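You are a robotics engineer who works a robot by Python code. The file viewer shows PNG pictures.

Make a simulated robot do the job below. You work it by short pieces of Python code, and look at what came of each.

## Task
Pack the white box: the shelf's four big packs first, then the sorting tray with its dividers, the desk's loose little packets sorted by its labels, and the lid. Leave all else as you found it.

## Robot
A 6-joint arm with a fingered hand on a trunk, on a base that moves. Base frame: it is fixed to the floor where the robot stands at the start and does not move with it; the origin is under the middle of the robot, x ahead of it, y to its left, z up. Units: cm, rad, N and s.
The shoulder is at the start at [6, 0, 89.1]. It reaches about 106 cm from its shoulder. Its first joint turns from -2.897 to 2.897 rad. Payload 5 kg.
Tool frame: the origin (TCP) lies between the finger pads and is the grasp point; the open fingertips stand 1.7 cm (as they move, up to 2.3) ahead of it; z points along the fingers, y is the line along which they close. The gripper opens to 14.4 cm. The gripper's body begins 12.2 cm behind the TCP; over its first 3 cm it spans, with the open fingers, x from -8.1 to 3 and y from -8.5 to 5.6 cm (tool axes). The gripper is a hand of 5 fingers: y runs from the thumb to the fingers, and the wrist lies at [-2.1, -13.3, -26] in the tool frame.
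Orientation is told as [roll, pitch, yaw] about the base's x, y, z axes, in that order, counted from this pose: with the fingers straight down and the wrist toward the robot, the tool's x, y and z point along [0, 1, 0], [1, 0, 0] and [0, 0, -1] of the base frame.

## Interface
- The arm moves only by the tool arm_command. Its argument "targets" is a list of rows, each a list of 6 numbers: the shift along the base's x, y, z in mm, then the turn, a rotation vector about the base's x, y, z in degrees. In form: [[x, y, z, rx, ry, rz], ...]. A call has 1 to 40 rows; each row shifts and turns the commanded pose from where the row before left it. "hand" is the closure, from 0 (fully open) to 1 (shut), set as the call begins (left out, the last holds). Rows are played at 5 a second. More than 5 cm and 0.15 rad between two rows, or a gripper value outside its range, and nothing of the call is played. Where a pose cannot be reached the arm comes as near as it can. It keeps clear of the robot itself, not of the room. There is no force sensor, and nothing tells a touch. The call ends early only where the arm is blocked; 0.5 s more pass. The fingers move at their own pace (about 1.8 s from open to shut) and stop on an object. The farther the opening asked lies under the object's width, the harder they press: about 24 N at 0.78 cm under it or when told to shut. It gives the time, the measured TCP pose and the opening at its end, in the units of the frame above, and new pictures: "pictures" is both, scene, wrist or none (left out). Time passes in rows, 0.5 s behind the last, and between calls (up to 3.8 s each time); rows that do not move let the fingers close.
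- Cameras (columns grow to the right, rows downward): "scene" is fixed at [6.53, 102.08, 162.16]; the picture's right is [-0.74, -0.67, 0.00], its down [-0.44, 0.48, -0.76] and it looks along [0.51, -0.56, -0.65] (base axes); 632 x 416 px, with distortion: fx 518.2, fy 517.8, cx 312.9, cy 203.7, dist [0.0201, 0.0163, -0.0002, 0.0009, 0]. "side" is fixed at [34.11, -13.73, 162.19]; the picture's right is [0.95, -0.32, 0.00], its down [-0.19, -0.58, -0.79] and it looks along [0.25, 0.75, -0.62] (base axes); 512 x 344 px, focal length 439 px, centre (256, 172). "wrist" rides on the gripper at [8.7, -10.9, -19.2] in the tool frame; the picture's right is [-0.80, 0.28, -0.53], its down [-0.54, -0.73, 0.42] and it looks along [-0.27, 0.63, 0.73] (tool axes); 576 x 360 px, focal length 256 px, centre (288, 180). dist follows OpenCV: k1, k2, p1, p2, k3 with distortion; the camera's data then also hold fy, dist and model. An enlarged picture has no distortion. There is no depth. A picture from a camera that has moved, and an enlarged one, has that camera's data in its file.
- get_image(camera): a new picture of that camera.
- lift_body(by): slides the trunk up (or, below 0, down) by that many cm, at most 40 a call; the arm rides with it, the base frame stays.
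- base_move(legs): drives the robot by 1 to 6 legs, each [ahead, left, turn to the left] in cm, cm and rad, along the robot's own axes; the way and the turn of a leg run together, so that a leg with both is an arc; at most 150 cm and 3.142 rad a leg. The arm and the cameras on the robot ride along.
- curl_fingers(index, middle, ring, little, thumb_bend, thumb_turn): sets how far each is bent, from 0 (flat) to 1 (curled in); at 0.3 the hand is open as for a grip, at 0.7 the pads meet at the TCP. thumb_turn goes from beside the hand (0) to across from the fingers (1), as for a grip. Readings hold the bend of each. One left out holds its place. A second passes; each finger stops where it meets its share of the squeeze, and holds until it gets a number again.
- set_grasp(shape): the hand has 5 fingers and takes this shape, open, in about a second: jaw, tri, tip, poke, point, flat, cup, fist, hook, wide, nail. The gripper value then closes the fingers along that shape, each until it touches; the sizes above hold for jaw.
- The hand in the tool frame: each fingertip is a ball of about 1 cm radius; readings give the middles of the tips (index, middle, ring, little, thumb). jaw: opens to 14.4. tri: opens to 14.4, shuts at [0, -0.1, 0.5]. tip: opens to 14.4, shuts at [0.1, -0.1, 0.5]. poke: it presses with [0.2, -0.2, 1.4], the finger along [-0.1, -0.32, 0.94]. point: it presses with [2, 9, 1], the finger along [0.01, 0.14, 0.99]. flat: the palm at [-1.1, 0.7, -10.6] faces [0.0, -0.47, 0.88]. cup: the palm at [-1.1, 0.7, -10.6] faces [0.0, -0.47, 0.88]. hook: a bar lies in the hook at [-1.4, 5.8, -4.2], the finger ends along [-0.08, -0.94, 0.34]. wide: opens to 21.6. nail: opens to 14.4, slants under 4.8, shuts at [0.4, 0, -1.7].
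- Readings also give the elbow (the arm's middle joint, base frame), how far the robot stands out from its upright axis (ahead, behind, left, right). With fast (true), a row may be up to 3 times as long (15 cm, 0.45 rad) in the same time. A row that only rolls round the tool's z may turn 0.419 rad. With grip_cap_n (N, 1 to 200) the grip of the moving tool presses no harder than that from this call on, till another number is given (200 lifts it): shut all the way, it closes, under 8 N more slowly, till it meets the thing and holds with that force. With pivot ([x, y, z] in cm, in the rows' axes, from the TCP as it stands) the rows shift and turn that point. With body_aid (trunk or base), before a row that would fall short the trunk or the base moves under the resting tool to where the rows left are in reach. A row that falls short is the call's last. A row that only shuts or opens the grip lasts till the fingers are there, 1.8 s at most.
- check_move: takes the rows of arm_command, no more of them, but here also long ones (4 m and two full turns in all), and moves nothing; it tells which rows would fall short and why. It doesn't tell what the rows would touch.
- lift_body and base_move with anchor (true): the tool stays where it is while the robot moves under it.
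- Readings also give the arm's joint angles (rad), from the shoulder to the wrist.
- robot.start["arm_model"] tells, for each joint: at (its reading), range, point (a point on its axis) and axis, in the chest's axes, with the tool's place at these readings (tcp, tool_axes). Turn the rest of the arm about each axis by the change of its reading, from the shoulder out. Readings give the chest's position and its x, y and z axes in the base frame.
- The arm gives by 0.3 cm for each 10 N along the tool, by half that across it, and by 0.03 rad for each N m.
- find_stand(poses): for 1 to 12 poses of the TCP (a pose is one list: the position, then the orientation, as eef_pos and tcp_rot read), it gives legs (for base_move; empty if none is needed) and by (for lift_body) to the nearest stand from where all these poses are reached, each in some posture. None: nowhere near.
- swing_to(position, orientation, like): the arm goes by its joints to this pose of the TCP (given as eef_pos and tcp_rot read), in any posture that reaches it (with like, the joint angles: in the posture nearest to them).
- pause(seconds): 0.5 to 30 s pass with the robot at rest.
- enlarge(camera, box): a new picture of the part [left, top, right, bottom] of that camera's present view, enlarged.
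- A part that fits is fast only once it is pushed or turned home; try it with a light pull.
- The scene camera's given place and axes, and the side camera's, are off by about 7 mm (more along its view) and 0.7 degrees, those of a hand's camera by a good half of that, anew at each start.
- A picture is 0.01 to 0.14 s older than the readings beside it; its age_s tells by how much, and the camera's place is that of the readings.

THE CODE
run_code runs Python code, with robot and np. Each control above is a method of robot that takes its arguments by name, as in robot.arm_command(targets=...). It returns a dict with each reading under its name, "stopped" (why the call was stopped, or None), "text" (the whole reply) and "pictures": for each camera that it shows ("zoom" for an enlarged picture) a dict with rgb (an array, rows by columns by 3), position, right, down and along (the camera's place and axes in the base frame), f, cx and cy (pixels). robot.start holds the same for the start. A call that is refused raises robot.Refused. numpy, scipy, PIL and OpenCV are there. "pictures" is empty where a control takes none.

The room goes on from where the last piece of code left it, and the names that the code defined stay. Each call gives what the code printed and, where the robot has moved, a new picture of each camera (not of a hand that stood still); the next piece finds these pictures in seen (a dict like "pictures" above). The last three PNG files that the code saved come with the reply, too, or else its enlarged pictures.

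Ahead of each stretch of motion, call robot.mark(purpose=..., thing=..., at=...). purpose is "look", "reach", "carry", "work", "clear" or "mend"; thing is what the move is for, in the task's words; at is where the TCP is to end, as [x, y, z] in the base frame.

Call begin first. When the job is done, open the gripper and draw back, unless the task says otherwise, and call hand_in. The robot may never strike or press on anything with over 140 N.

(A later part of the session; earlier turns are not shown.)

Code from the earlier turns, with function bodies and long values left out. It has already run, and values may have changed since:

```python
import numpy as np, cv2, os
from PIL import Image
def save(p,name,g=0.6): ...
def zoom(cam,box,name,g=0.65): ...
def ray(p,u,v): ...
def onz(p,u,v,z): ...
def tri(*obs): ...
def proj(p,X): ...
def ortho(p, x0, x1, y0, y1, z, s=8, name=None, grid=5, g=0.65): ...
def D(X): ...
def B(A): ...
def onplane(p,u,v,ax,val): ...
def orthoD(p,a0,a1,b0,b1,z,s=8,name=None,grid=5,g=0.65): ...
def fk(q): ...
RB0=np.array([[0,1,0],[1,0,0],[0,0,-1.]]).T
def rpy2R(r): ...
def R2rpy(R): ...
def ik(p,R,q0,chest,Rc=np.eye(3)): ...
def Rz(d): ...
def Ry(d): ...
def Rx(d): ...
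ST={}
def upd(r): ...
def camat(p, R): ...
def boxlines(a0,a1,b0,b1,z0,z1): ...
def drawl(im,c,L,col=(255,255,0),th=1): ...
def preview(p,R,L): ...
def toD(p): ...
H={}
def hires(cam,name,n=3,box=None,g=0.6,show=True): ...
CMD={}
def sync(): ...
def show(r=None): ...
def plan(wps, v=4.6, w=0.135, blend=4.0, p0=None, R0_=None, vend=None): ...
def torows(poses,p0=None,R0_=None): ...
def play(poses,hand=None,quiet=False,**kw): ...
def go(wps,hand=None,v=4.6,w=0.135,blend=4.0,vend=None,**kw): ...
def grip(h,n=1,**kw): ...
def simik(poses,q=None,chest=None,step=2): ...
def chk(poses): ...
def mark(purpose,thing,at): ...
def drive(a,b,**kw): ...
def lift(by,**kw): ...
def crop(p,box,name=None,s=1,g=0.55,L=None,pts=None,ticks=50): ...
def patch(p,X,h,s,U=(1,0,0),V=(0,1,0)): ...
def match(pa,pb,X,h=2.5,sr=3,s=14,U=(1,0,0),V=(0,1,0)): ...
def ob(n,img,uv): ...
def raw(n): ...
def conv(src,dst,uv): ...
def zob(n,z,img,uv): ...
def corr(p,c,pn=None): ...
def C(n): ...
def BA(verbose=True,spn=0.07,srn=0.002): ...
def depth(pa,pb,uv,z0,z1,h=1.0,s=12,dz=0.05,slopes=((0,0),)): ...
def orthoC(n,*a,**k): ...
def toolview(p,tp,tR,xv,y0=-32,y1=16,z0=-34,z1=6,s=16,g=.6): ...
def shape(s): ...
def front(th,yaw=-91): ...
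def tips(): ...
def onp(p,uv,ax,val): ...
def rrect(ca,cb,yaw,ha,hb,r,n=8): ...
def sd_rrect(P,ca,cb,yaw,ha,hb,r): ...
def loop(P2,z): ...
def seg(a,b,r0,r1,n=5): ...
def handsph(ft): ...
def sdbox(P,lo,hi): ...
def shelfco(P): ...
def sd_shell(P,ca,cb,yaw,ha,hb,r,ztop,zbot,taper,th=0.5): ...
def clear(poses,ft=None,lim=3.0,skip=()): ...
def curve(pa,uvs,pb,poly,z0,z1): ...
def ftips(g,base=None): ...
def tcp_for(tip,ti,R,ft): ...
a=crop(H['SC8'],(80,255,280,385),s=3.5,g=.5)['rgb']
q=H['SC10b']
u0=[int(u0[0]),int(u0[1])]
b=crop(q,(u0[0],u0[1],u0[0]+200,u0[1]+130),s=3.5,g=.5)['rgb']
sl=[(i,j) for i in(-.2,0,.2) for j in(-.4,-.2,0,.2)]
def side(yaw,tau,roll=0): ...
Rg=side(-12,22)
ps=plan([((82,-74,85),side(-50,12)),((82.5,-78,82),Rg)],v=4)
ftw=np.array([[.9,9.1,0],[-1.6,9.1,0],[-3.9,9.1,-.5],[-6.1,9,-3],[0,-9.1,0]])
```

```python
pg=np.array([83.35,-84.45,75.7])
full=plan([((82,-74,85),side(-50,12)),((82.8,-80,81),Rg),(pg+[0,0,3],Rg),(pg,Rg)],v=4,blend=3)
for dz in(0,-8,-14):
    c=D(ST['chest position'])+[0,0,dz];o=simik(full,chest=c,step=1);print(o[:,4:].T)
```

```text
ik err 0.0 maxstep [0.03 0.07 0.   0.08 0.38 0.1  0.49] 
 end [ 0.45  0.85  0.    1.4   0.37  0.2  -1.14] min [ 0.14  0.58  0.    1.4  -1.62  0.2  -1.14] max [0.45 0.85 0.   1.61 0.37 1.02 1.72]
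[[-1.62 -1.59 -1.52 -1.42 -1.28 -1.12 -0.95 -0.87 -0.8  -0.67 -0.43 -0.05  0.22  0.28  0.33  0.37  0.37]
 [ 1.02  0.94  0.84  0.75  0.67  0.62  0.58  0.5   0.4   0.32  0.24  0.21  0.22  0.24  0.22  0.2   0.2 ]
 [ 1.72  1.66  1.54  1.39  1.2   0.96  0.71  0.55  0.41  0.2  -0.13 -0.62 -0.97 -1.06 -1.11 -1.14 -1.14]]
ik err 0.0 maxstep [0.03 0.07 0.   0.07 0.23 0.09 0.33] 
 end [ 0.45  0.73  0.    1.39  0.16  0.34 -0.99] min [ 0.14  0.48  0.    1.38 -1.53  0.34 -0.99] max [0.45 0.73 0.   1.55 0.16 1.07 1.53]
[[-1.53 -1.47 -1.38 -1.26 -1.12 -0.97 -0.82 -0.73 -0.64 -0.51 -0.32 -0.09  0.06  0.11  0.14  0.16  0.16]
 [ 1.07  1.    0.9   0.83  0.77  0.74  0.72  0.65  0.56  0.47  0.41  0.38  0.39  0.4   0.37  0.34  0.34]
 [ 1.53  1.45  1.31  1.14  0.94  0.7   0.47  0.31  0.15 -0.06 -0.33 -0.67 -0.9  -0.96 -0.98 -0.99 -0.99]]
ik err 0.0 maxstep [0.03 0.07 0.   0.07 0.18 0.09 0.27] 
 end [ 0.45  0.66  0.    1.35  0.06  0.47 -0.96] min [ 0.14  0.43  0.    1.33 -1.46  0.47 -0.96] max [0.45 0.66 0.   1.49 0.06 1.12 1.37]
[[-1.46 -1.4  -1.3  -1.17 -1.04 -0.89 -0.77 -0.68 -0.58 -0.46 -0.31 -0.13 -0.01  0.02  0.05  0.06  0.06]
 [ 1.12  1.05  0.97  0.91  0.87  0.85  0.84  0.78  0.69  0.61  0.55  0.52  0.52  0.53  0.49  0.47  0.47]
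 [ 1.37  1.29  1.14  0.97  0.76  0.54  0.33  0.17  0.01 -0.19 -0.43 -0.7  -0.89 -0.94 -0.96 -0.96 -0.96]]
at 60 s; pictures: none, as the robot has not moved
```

```python
shape('wide')
ps=plan([((82.5,-77,85),side(-50,14)),((83,-82.5,81.5),Rg),(pg+[0,0,3.5],Rg)],v=4,blend=3)
clear(ps);clear(ps,ftw)
play(ps,hand=0.25);print(ST['fingertips'],tips())
hires('wrist','W11',n=2,g=.45);hires('scene','SC11',n=5,box=(330,0,456,95),g=.5);
```

```text
[[0.99, 11.32, -2.11], [-1.63, 11.45, -1.82], [-4.03, 10.68, -2.16], [-6.59, 10.27, -4.51], [-0.11, -11.58, -1.91]] 20.19
clear {'sh_mid': (0.6, 'palm', 11), 'sh_far': (-0.6, 'index', 13)} of 14
clear {'sh_mid': (0.6, 'palm', 11), 'sh_far': (1.7, 'middle', 13)} of 14
t 66.2 p [ 83.32 -84.33  79.39] err [-0.03  0.12  0.19] rerr [-0.03  0.12 -0.07] open 16.33 q [ 0.45  0.79  0.    1.4   0.25  0.27 -1.04] chest [ 20.93 -27.39 102.91] stopped None
[[ 1.    9.03 -0.07]
 [-1.46  9.08 -0.01]
 [-3.84  9.22 -0.51]
 [-6.09  8.91 -3.15]
 [-0.01 -9.22 -0.31]] [[ 92.35 -85.29  79.06]
 [ 91.92 -87.55  79.93]
 [ 91.64 -89.55  81.29]
 [ 91.11 -90.56  84.58]
 [ 74.33 -82.3   79.7 ]]
at 66 s; pictures: scene, wrist, side, W11.png, SC11.png
```

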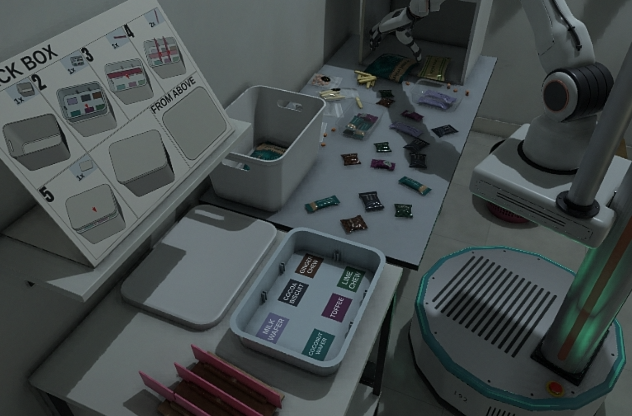

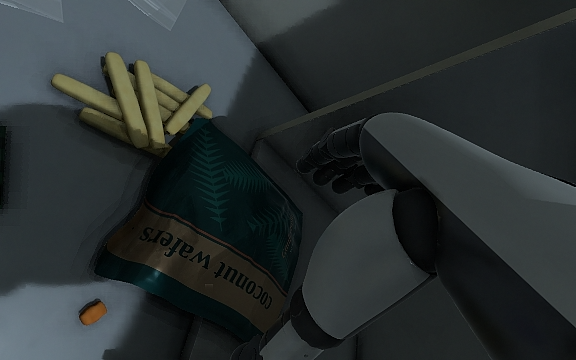

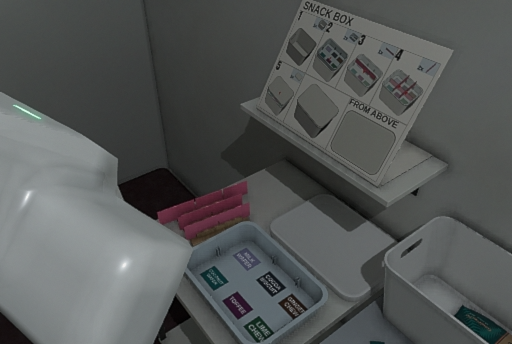

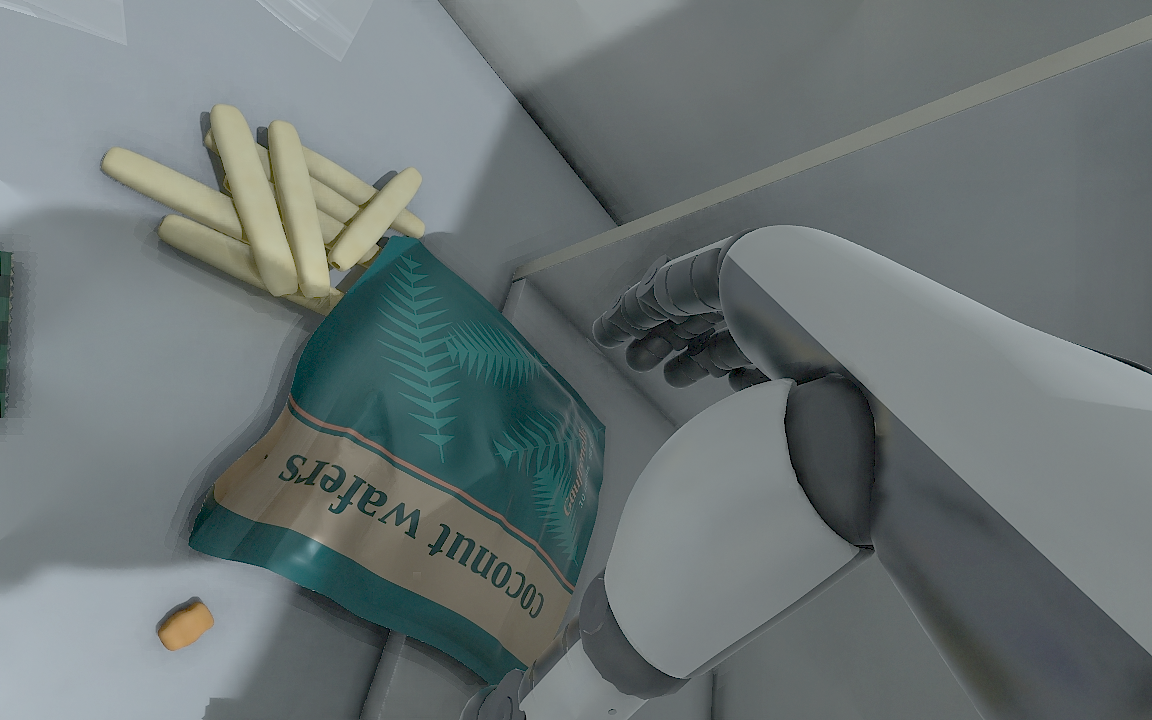

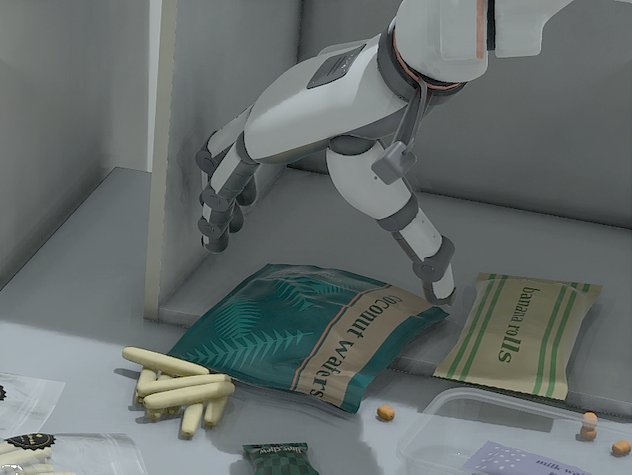

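```python
Rg=side(-12,22,-2)
go([((83.35,-84.6,75.15),Rg)],v=2);print(tips())
p=CMD['p'].copy()
play([(p+[0,0,0.35],Rg),(p+[0,0,0.5],Rg),(p+[0,0,0.55],Rg)]+[(p+[0,0,0.6],Rg)]*5,hand=1.0,grip_cap_n=15);print(ST['fingertips'],tips())
hires('wrist','W12',n=2,g=.45);hires('scene','SC12',n=5,box=(330,0,456,95),g=.5);
```

```text
t 67.6 p [ 83.21 -84.62  75.35] err [-0.14 -0.02  0.2 ] rerr [0.17 0.22 0.05] open 16.33 q [ 0.47  0.85  0.    1.42  0.7   0.18 -1.46] chest [ 20.92 -27.38 102.91] stopped None
[[ 92.26 -85.44  75.3 ]
 [ 91.84 -87.71  76.16]
 [ 91.55 -89.71  77.51]
 [ 90.94 -90.72  80.79]
 [ 74.19 -82.72  75.38]]
t 69.6 p [ 83.3  -84.61  75.95] err [-0.05 -0.01  0.2 ] rerr [0.15 0.11 0.05] open 11.43 q [ 0.46  0.84  0.    1.42  0.66  0.18 -1.43] chest [ 20.91 -27.37 102.91] stopped None
[[ 0.73  6.69  0.47]
 [-1.44  6.47  0.68]
 [-3.88  6.05  0.01]
 [-6.19  8.29 -2.86]
 [-0.03 -7.17  0.45]] [[ 89.98 -85.42  75.44]
 [ 89.34 -87.43  76.05]
 [ 88.49 -89.31  77.57]
 [ 90.38 -90.78  81.16]
 [ 76.25 -83.41  75.33]]
at 71 s; pictures: scene, wrist, side, W12.png, SC12.png
```

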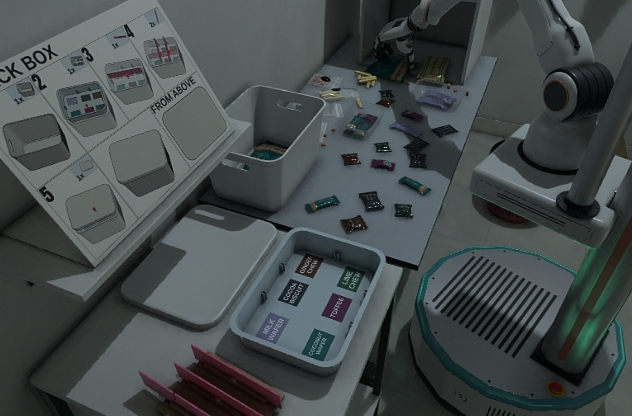

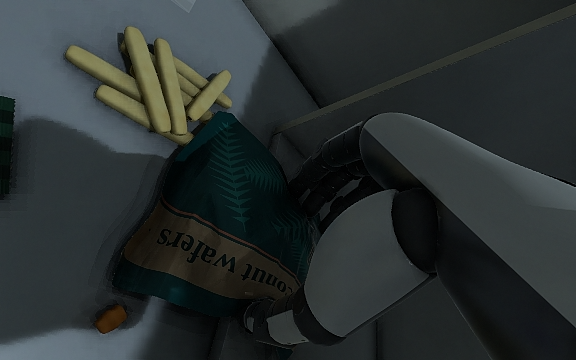

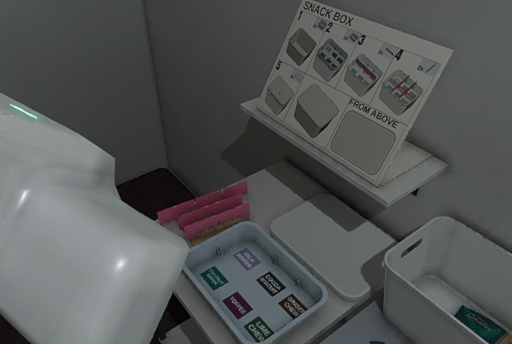

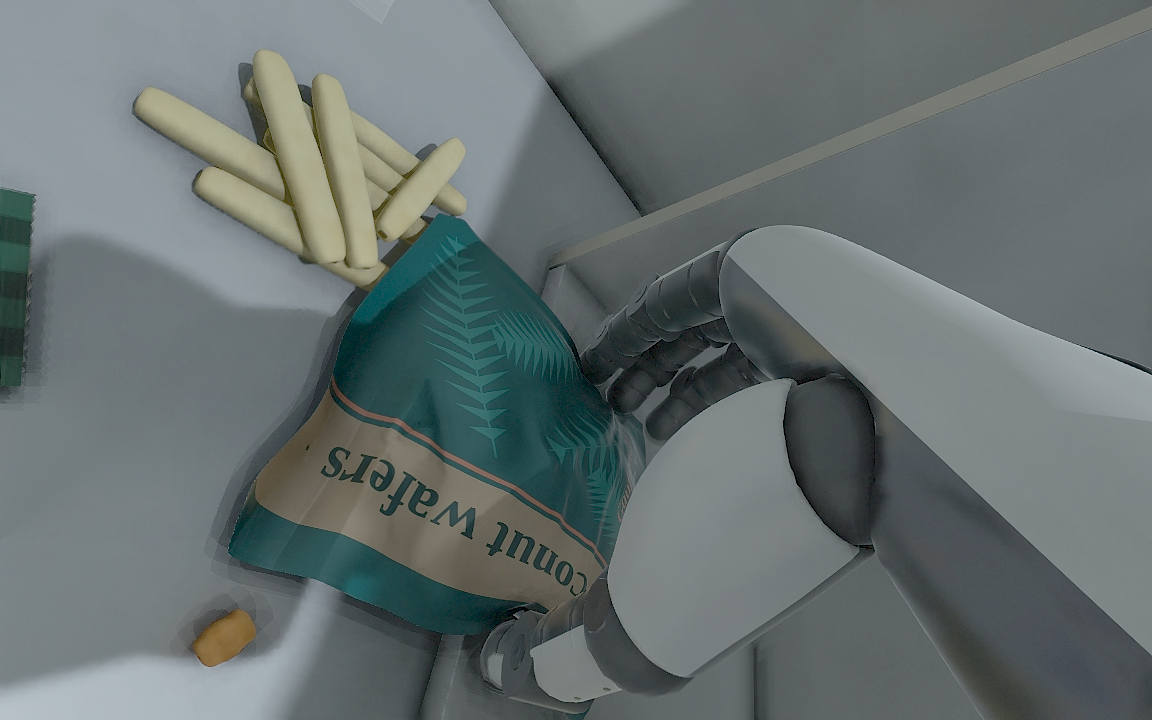

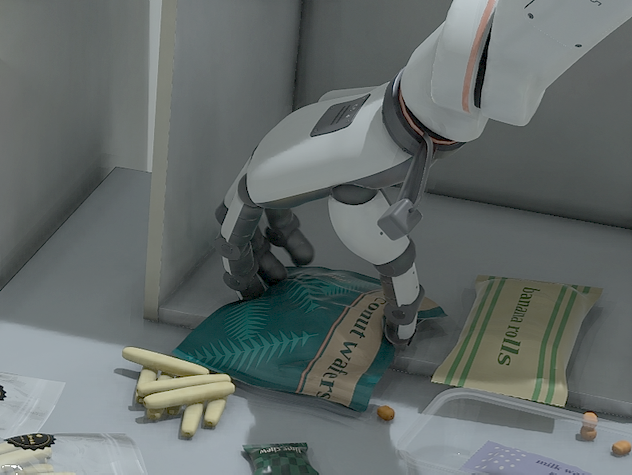

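```python
p=CMD['p'].copy()
ps=plan([(p+[0,-0.3,3],side(-12,25,-2))],v=0.8);clear(ps,skip=('desk','sh_bot'))
play(ps);print(ST['fingertips'],tips())
hires('wrist','W13',n=2,g=.45);hires('scene','SC13',n=5,box=(330,0,456,95),g=.5);
```

```text
clear {'sh_mid': (2.3, 'wrist', 6), 'sh_far': (2.9, 'middle', 5)} of 7
t 76.8 p [ 83.5  -84.85  78.78] err [0.15 0.05 0.03] rerr [ 0.02  0.21 -0.05] open 1.81 q [ 0.45  0.79  0.    1.44  0.43  0.15 -1.2 ] chest [ 20.93 -27.4  102.9 ] stopped None
[[ 0.93  1.45  0.36]
 [-1.61  0.21  0.59]
 [-3.98  0.27  0.08]
 [-6.23  8.1  -2.92]
 [ 0.05 -2.27  0.18]] [[ 85.07 -84.45  78.1 ]
 [ 83.37 -86.56  78.93]
 [ 83.01 -88.46  80.4 ]
 [ 90.44 -90.72  84.29]
 [ 81.27 -84.44  78.53]]
at 79 s; pictures: scene, wrist, side, W13.png, SC13.png
```

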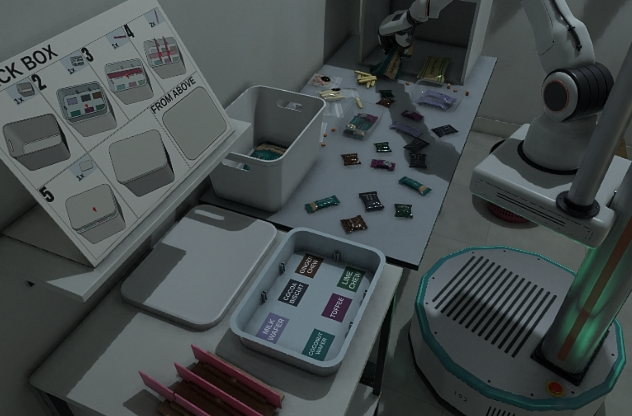

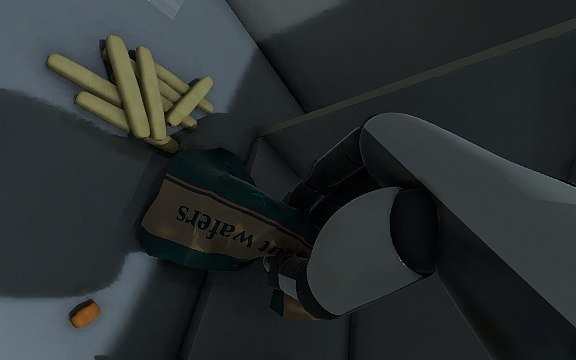

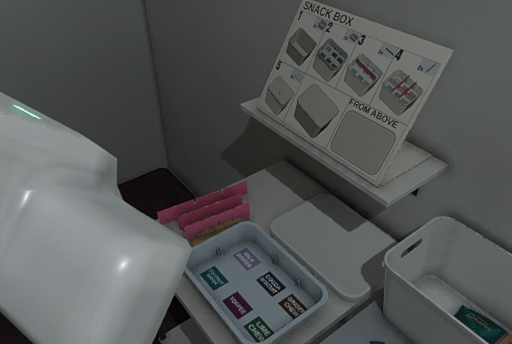

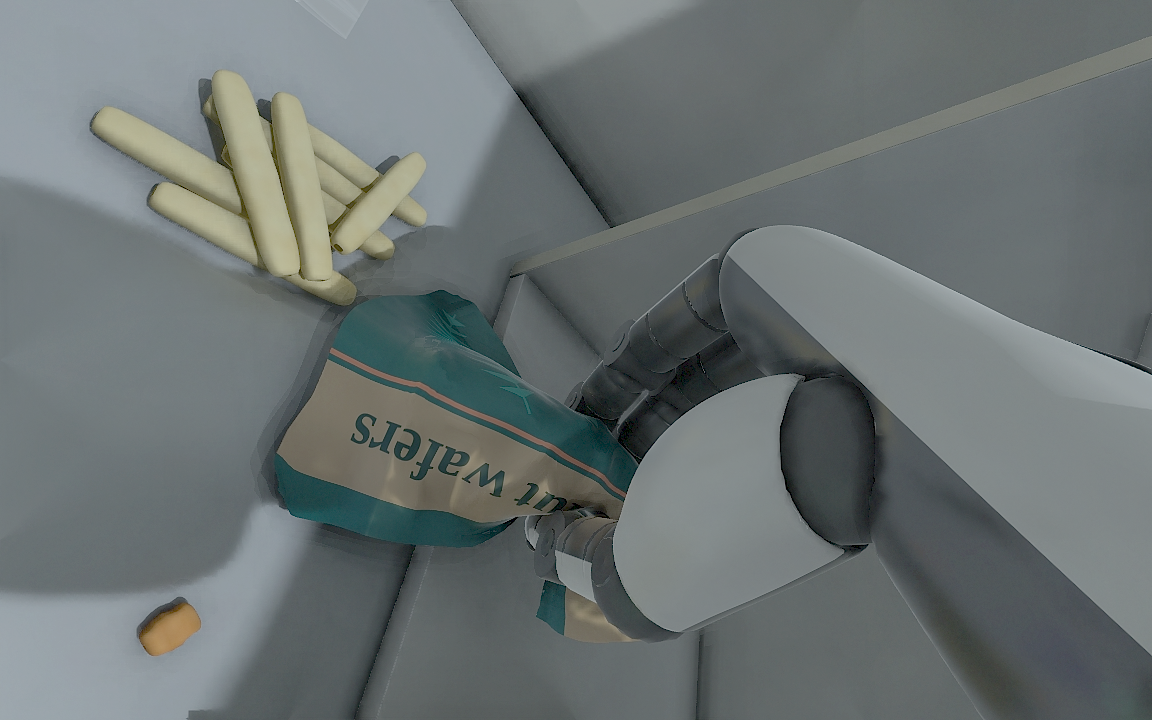

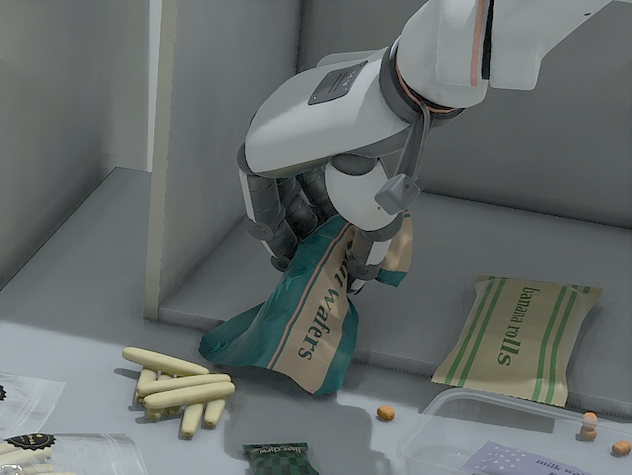

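```python
def safe(ps,ft=None,skip=(),lim=0.8):
    r=clear(ps,ft,skip=skip);bad={k:v for k,v in r.items() if v[0]<lim}
    if bad: raise RuntimeError('too close %s'%bad)
mark('carry','big pack: coconut wafers, lower shelf',(97,-3,79))
ps=plan([((81.8,-82.6,81.6),side(-14,26,-2)),((80,-77,85.5),side(-18,23,-2)),((80.5,-67,94),side(-18,14)),((90,-35,105),side(-10,4)),((96.5,-4,104),side(0,0,-6))],v=4,blend=5)
ps=plan([((81.8,-82.6,81.6),side(-14,26,-2)),((80,-77,85.5),side(-18,23,-2)),((80.5,-67,94),side(-18,14))],v=2.5,blend=5,vend=1.5)
simik(ps);safe(ps,skip=('sh_bot',));play(ps);print(ST['fingertips'])
hires('wrist','W14',n=2,g=.5);hires('scene','SC14',n=4,box=(310,0,468,104),g=.5);
```

```text
ik err 0.0 maxstep [0.03 0.11 0.   0.11 0.38 0.1  0.43] 
 end [ 0.28  0.28  0.    1.78 -0.15  0.45 -0.46] min [ 0.28  0.28  0.    1.48 -0.29  0.12 -1.13] max [ 0.44  0.76  0.    1.78  0.37  0.45 -0.36]
clear {'sh_mid': (1.7, 'palm', 1)} of 12
t 81.6 p [ 80.47 -66.98  93.98] err [-0.03  0.02 -0.02] rerr [-0.11 -0.03  0.03] open 1.63 q [ 0.28  0.28  0.    1.78 -0.14  0.45 -0.47] chest [ 20.91 -27.33 102.9 ] stopped None
[[ 0.77  1.08  0.25]
 [-1.61  0.21  0.59]
 [-3.98  0.27  0.08]
 [-6.25  8.23 -2.84]
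 [ 0.09 -1.98  0.21]]
at 83 s; pictures: scene, wrist, side, W14.png, SC14.png
```

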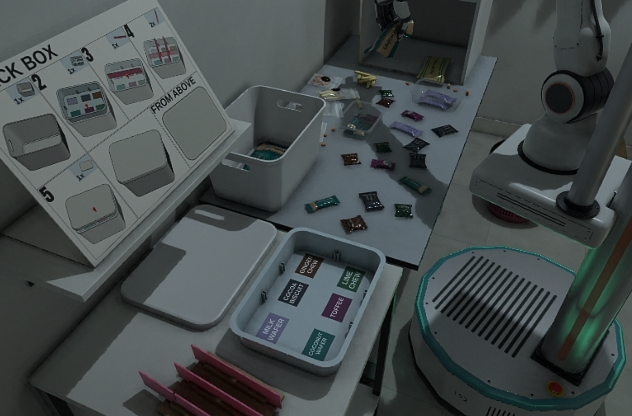

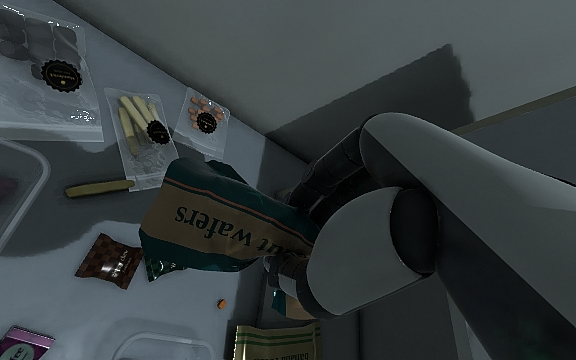

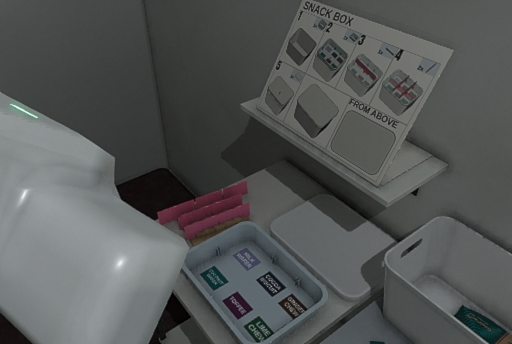

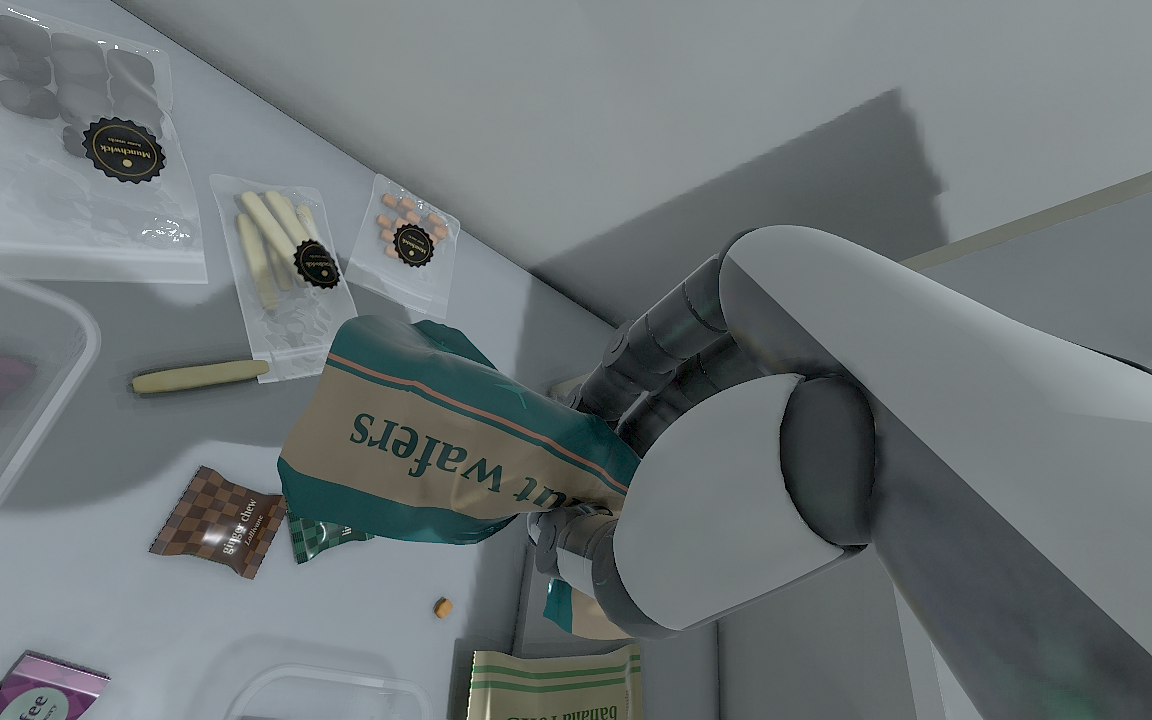

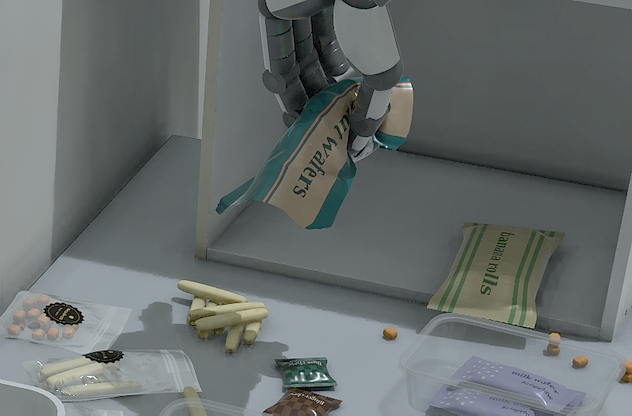

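```python
Rp=side(0,2)
ps=plan([((88,-42,102),side(-10,6)),((95.5,-6,101),Rp),((96,-4.3,90),Rp),((96,-4.5,78),Rp)],v=4.2,blend=6)
simik(ps);safe(ps);safe(ps[-8:],ftips(12));chk(ps)
play(ps)
mark('clear','big pack: coconut wafers, lower shelf',(95,-10,99))
grip(0.47,n=4)
ps=plan([((96,-4.8,88),Rp),((95,-9,99),side(-5,0,5))],v=4);safe(ps);play(ps)
hires('wrist','W15',n=2);
```

```text
ik err 0.0 maxstep [0.14 0.1  0.   0.11 0.1  0.15 0.19] 
 end [-0.73  0.73  0.    1.52 -0.86  0.46  0.9 ] min [-0.73  0.15  0.    1.4  -0.86  0.46 -0.44] max [ 0.26  0.73  0.    1.8  -0.16  0.84  0.9 ]
clear {'box': (2.1, 'little', 23)} of 24
clear {'box': (1.6, 'thumb', 7)} of 8
every row is in reach
fingertips at the last pose, as now bent (base frame): [[93.1, 28.2, 77.7], [93.0, 25.6, 77.5], [93.8, 23.5, 78.1], [102.0, 24.0, 81.0], [90.4, 26.5, 77.8]]
t 93.2 p [96.15 -4.36 77.9 ] err [ 0.15  0.14 -0.1 ] rerr [-0.23  0.11 -0.03] open 1.63 q [-0.73  0.73  0.    1.51 -0.85  0.46  0.89] chest [ 20.93 -27.13 102.99] stopped None
t 95.0 p [96.12 -4.36 77.86] err [ 0.12  0.14 -0.14] rerr [-0.23  0.11 -0.03] open 11.52 q [-0.73  0.73  0.    1.51 -0.85  0.46  0.89] chest [ 20.92 -27.14 102.99] stopped None
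clear {'box': (1.9, 'thumb', 0)} of 8
t 97.1 p [95.11 -8.87 98.83] err [ 0.11  0.13 -0.17] rerr [-0.29  0.01  0.06] open 11.51 q [-0.65  0.48  0.    1.35 -0.55  0.95  0.3 ] chest [ 20.91 -27.16 102.99] stopped None
at 98 s; pictures: scene, wrist, side, W15.png
```

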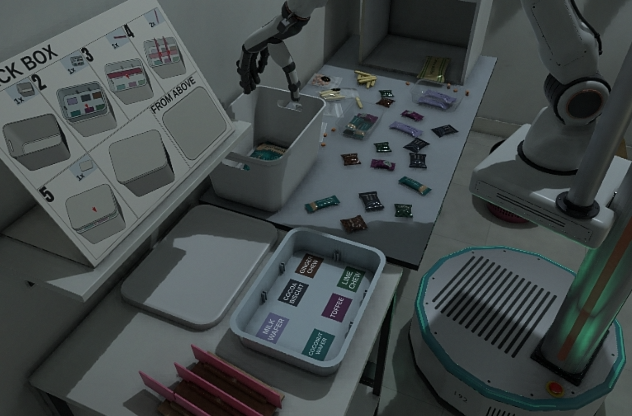

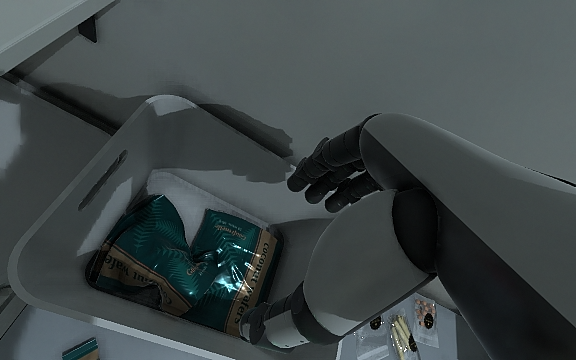

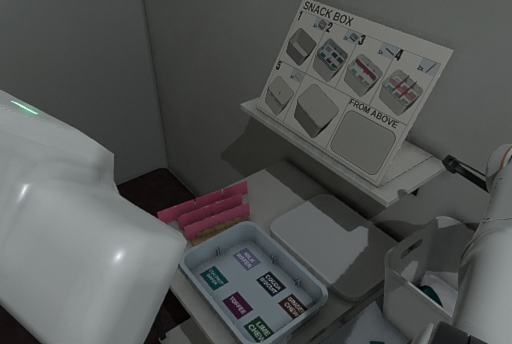

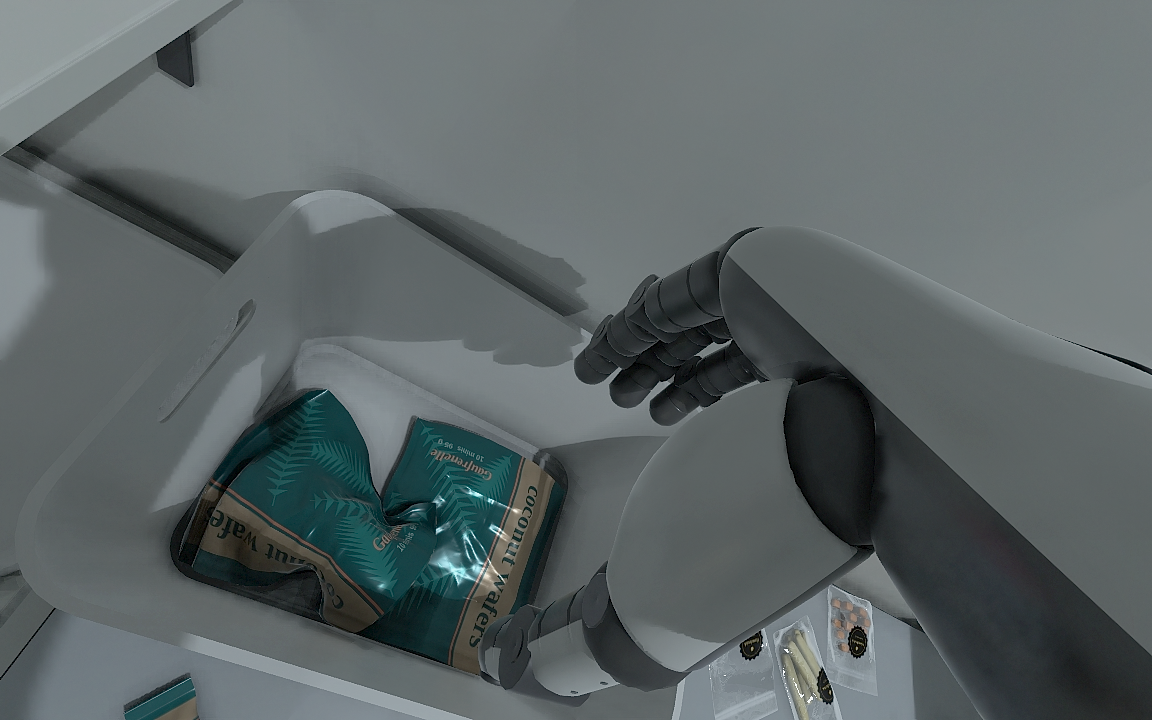

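```python
Rg=side(-13,40,-2)
mark('reach','big pack: toffee, upper shelf',(69,-91,105.2))
ps=plan([((88,-35,106),side(-8,15)),((72.5,-74,110.5),Rg)],blend=10)
simik(ps);safe(ps,ftw)
nx=plan([((69.3,-89,109),Rg),((69,-91,105.2),Rg)],p0=ps[-1][0],R0_=Rg);clear(nx,ftw);simik(ps+nx)
play(ps,hand=0.28)
hires('wrist','W16',n=3,g=.45);
```

```text
ik err 0.0 maxstep [0.15 0.11 0.   0.12 0.05 0.1  0.12] 
 end [ 0.33  0.    0.    1.83 -0.61  0.5  -0.47] min [-0.63 -0.03  0.    1.38 -0.7   0.5  -0.47] max [ 0.33  0.45  0.    1.85 -0.56  0.95  0.3 ]
clear {} of 18
clear {'sh_near': (1.1, 'wrist', 6), 'sh_mid': (0.9, 'index', 6)} of 7
ik err 0.0 maxstep [0.15 0.13 0.   0.12 0.26 0.1  0.29] 
 end [ 0.62  0.3   0.    1.59  0.04  0.36 -1.17] min [-0.63 -0.03  0.    1.38 -0.7   0.36 -1.17] max [0.62 0.45 0.   1.85 0.04 0.95 0.3 ]
t 102.7 p [ 72.55 -73.85 110.49] err [ 0.05  0.15 -0.01] rerr [-0.03 -0.01 -0.12] open 15.05 q [ 0.32 -0.    0.    1.84 -0.62  0.5  -0.45] chest [ 20.85 -27.33 102.99] stopped None
at 103 s; pictures: scene, wrist, side, W16.png
```

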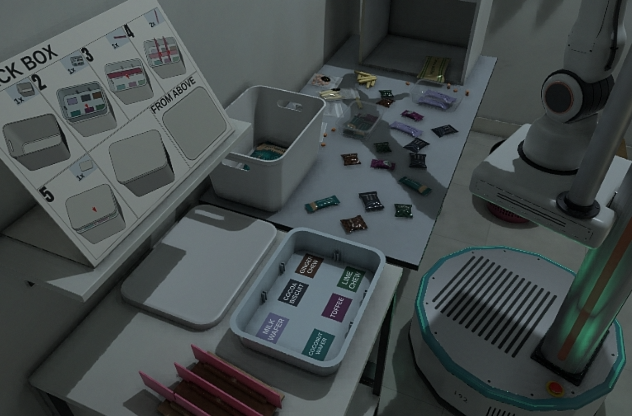

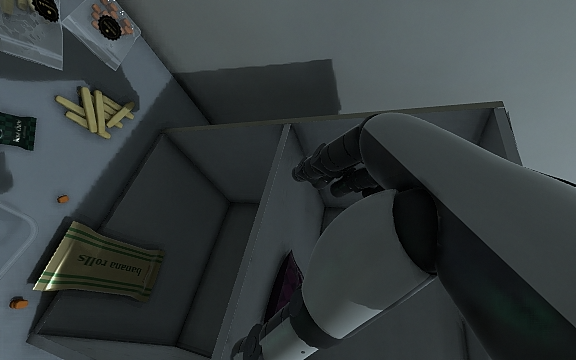

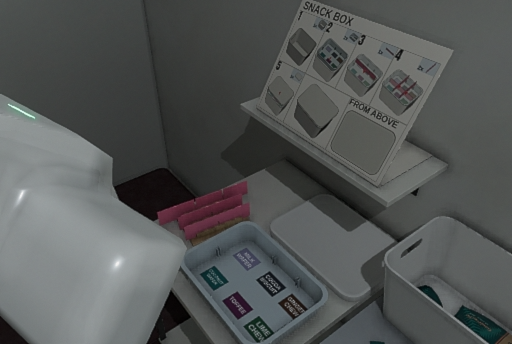

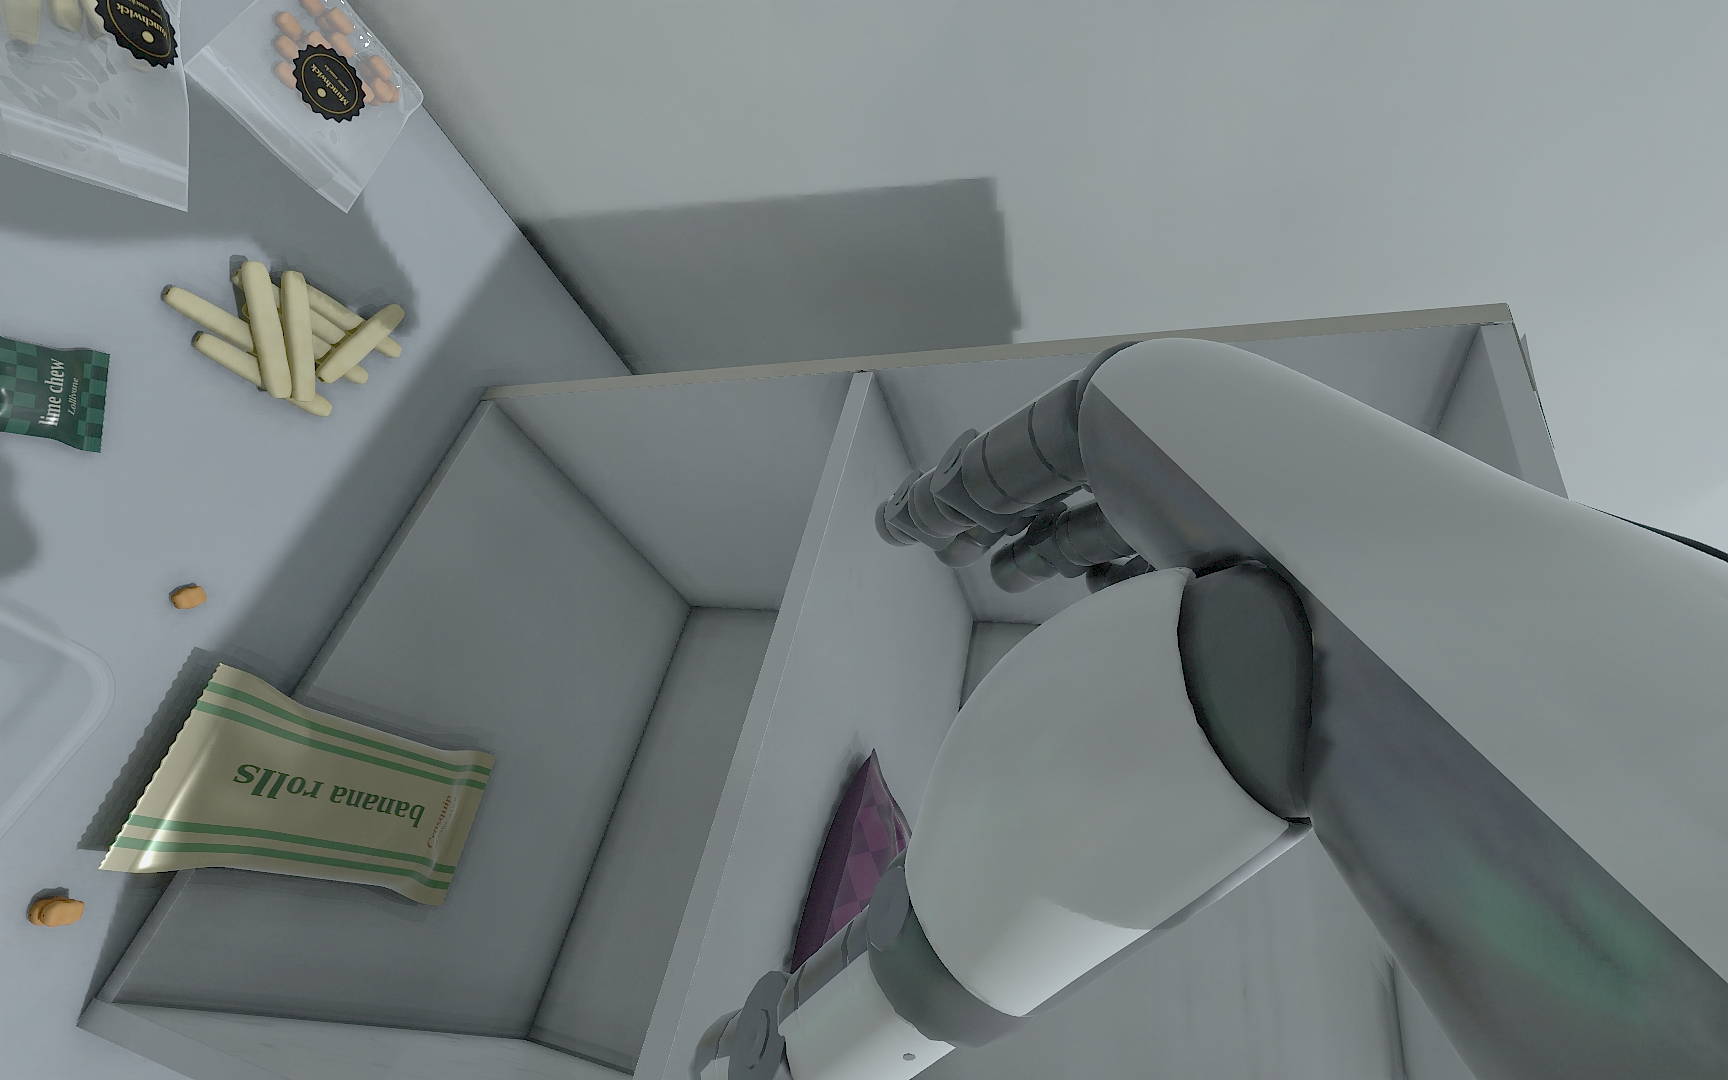

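```python
w=C('W16');x,e=tri((w,874,748),(C('W2u'),792,434));print(x,e)
print(onz(C('W2u'),1110,724,x[2]),onz(C('W2u'),935,421,103.6),onz(w,800,930,103.0),onz(w,830,830,103))
print('shelf',tri((w,691,606),(C('W2u'),315,577)),tri((w,974,621),(C('W2u'),598,120)),onz(w,78,1026,72.93),onz(w,104,1001,74.17))
for a,b in(((221,664),(625,684)),((99,869),(866,840)),((495,753),(857,362)),((443,905),(1038,476))):print(tri((w,*a),(C('W2l'),*b)))
print(ST['fingertips'])
# sticks: displaced one, and its two neighbours
print(tri((w,396,312),(C('W13'),417,162),(C('SC14'),181,285)),tri((w,326,374),(C('W13'),342,243),(C('SC14'),243,301)))
print(tri((w,292,278),(C('W13'),284,101)),tri((w,303,394),(C('W13'),317,273)),tri((w,254,269),(C('W13'),226,79)),tri((w,280,390),(C('W13'),285,267)))
print('orig',tri((C('W2'),108,735),(C('SC8'),80+92/3.5,255+183/3.5)),tri((C('W2'),256,730),(C('SC8'),80+432/3.5,255+110/3.5)))
```

```text
[ 76.76 -91.62 104.25] [0.15, 0.15]
[ 62.37 -88.47 104.25] [  73.66 -106.08  103.6 ] [ 67.53 -90.62 103.  ] [ 72.3  -91.52 103.  ]
shelf (array([  94.09, -111.44,   74.65]), [0.04, 0.04]) (array([  94.13, -111.51,  103.18]), [0.12, 0.12]) [ 56.86 -81.51  72.93] [ 58.11 -81.18  74.17]
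(array([ 72.59, -75.91,  76.65]), [0.01, 0.01])
(array([ 63.32, -76.81,  75.96]), [0.03, 0.03])
(array([ 73.85, -93.69,  76.97]), [0.11, 0.11])
(array([ 64.55, -96.52,  75.41]), [0.08, 0.08])
[[ 0.83  8.08  0.47]
 [-1.57  8.8   0.37]
 [-3.94  8.86 -0.17]
 [-6.15  8.53 -3.  ]
 [-0.06 -8.78  0.01]]
(array([ 95.23, -74.36,  74.18]), [0.09, 0.17, 0.16]) (array([ 88.88, -73.25,  74.28]), [0.17, 0.1, 0.12])
(array([ 92.2 , -69.05,  74.31]), [0.07, 0.07]) (array([ 87.95, -73.53,  72.83]), [0.07, 0.07]) (array([ 91.05, -67.47,  74.4 ]), [0.04, 0.04]) (array([ 87.26, -72.43,  72.93]), [0.06, 0.06])
orig (array([ 92.71, -70.39,  74.25]), [0.03, 0.03]) (array([ 88.29, -75.35,  74.28]), [0.1, 0.1])
at 103 s; pictures: none, as the robot has not moved
```

```python
ftw=np.array([[.9,8.8,0.1],[-1.5,9.0,0.1],[-3.9,9.1,-.4],[-6.1,8.8,-3.1],[0,-9.05,-0.2]])
ctr=np.array([69.58,-90.05])+3.0*np.array([-.208,-.978])
for yaw in(-12,-16,-20):
    for tau in(38,43,48):
        R=side(yaw,tau,-3);T=ftw@R.T;z=104.08-min(T[0,2],T[4,2]);m=(T[0,:2]+T[4,:2])/2
        p=np.r_[ctr-m,z];print(yaw,tau,p,(p+T)[[0,1,4]].ravel(),end=' ');clear([(p,R),(p+[0,0,3],R)],ftw,skip=('sh_mid',))
```

```text
-12 38 [ 69.   -93.38 104.35] [ 77.8  -94.3  104.08  77.6  -96.19 105.57  60.12 -91.67 104.13] clear {'sh_near': (-1.6, 'wrist', 1), 'sh_top': (-0.0, 'wrist', 1)} of 2
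-12 43 [ 69.01 -93.36 104.43] [ 77.8  -94.31 104.08  77.63 -96.06 105.72  60.12 -91.66 104.23] clear {'sh_near': (-0.4, 'wrist', 1), 'sh_top': (1.9, 'wrist', 1)} of 2
-12 48 [ 69.01 -93.34 104.51] [ 77.79 -94.31 104.08  77.66 -95.92 105.87  60.12 -91.65 104.32] clear {'sh_near': (0.9, 'wrist', 1)} of 2
-16 38 [ 68.97 -93.39 104.35] [ 77.68 -94.91 104.08  77.36 -96.78 105.57  60.23 -91.05 104.13] clear {'sh_near': (-0.6, 'wrist', 0), 'sh_top': (0.4, 'wrist', 1)} of 2
-16 43 [ 68.98 -93.36 104.43] [ 77.68 -94.92 104.08  77.39 -96.65 105.72  60.23 -91.05 104.23] clear {'sh_near': (0.7, 'wrist', 0), 'sh_top': (2.4, 'wrist', 1)} of 2
-16 48 [ 68.99 -93.34 104.51] [ 77.68 -94.93 104.08  77.43 -96.52 105.87  60.23 -91.04 104.32] clear {'sh_near': (1.4, 'thumb', 0)} of 2
-20 38 [ 68.95 -93.39 104.35] [ 77.53 -95.52 104.08  77.07 -97.36 105.57  60.39 -90.45 104.13] clear {'sh_near': (0.5, 'wrist', 1), 'sh_top': (0.9, 'wrist', 1)} of 2
-20 43 [ 68.95 -93.36 104.43] [ 77.53 -95.52 104.08  77.12 -97.23 105.72  60.39 -90.45 104.23] clear {'sh_near': (1.6, 'thumb', 1), 'sh_top': (2.8, 'wrist', 1)} of 2
-20 48 [ 68.96 -93.34 104.51] [ 77.52 -95.53 104.08  77.16 -97.1  105.87  60.39 -90.44 104.32] clear {'sh_near': (1.6, 'thumb', 1)} of 2
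at 103 s; pictures: none, as the robot has not moved
```

```python
Rg=side(-17,49,-3);pg=np.array([69.05,-93.1,104.55])
ps=plan([(pg+[1.3,6,3.3],Rg),(pg+[0,0.3,2.6],Rg),(pg,Rg)],v=3,blend=2);simik(ps);safe(ps,ftw,skip=('sh_mid',))
play(ps,hand=0.255);print(tips())
hires('wrist','W17',n=2,g=.45);
```

```text
ik err 0.0 maxstep [0.08 0.09 0.   0.09 0.15 0.08 0.13] 
 end [ 0.57  0.32  0.    1.65 -0.78  0.19 -0.32] min [ 0.34  0.01  0.    1.64 -0.85  0.19 -0.45] max [ 0.57  0.32  0.    1.83 -0.63  0.48 -0.26]
clear {'sh_near': (1.5, 'thumb', 8)} of 10
t 105.2 p [ 69.1  -93.   104.62] err [0.05 0.1  0.07] rerr [ 0.04  0.19 -0.08] open 15.66 q [ 0.57  0.32  0.    1.65 -0.78  0.2  -0.33] chest [ 20.86 -27.38 102.99] stopped None
[[ 77.81 -94.77 104.14]
 [ 77.52 -96.41 106.  ]
 [ 77.23 -97.53 108.18]
 [ 76.99 -96.73 111.61]
 [ 60.3  -90.53 104.54]]
at 105 s; pictures: scene, wrist, side, W17.png
```

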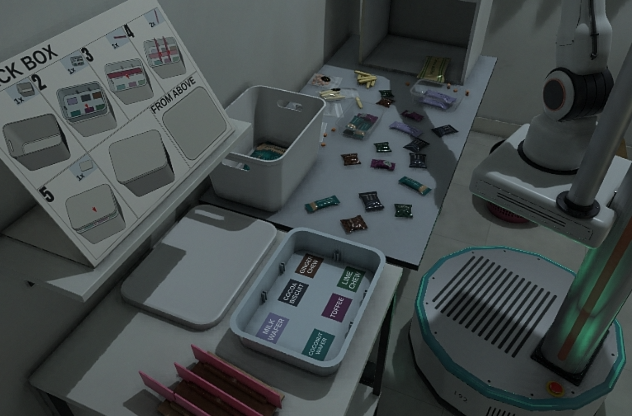

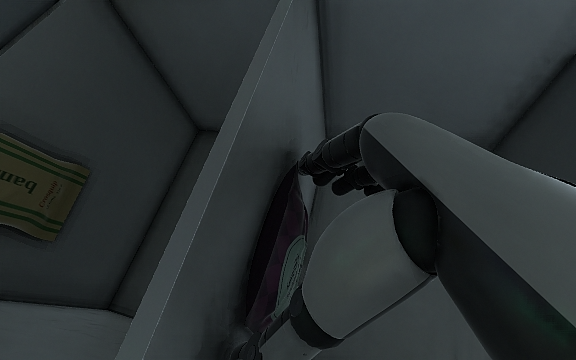

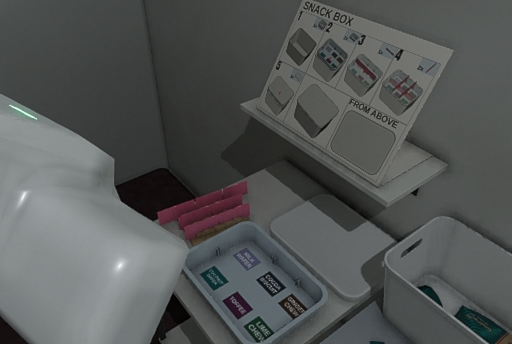

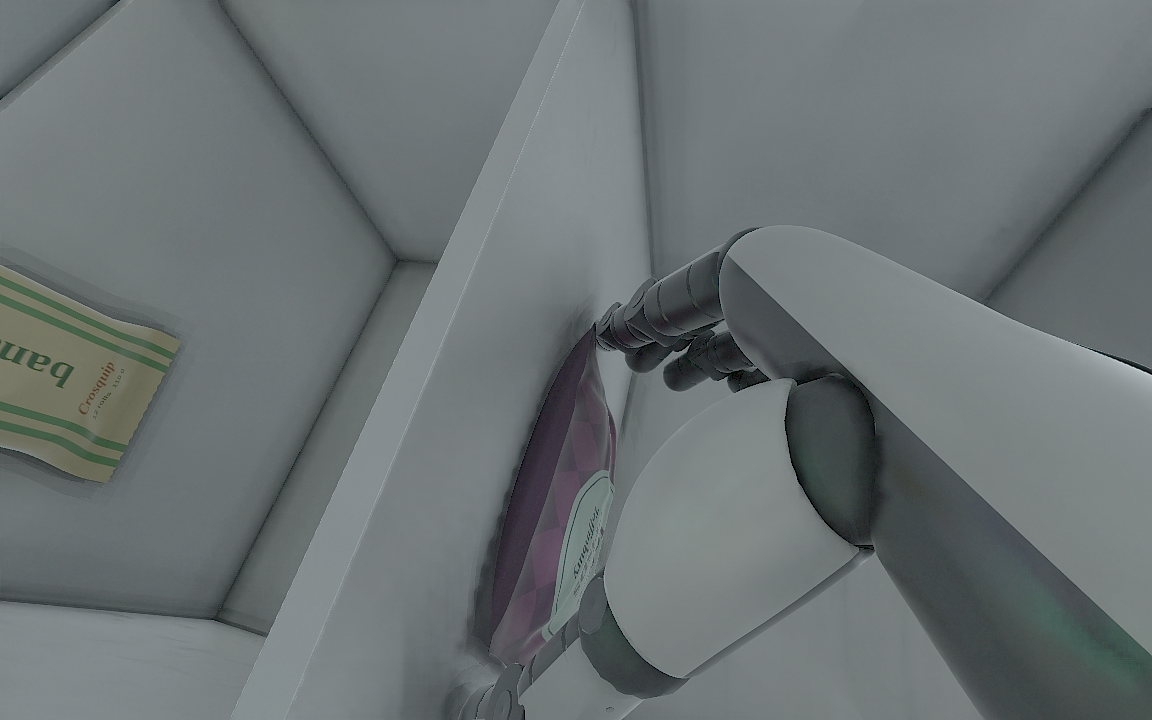

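```python
p=CMD['p'].copy()
play([(p+[0,0,0.05],Rg),(p+[0,0,0.15],Rg)]+[(p+[0,0,0.2],Rg)]*4,hand=1.0,grip_cap_n=12);print(ST['fingertips'])
mark('carry','big pack: toffee, upper shelf',(97,-11,81))
ps=plan([(p+[0.3,1.5,3],Rg)],v=0.9);safe(ps,skip=('sh_mid',));play(ps);print(ST['fingertips'])
hires('wrist','W18',n=2,g=.45);
```

```text
t 107.3 p [ 69.17 -93.02 104.74] err [ 0.12  0.08 -0.01] rerr [ 0.01  0.08 -0.08] open 12.65 q [ 0.57  0.32  0.    1.65 -0.77  0.2  -0.34] chest [ 20.85 -27.38 102.98] stopped None
[[ 0.82  7.79  0.6 ]
 [-1.49  5.93  0.54]
 [-3.93  5.57 -0.03]
 [-6.14  8.11 -2.74]
 [-0.01 -7.89  0.36]]
clear {'sh_near': (2.6, 'thumb', 0)} of 6
t 109.0 p [ 69.49 -91.54 107.57] err [0.14 0.06 0.02] rerr [ 0.01  0.08 -0.08] open 11.33 q [ 0.55  0.27  0.    1.64 -0.69  0.27 -0.44] chest [ 20.86 -27.37 102.99] stopped None
[[ 0.85  7.8   0.57]
 [-1.58  3.27  0.55]
 [-3.82  3.03  0.12]
 [-6.14  8.11 -2.74]
 [-0.01 -7.89  0.36]]
at 109 s; pictures: scene, wrist, side, W18.png
```

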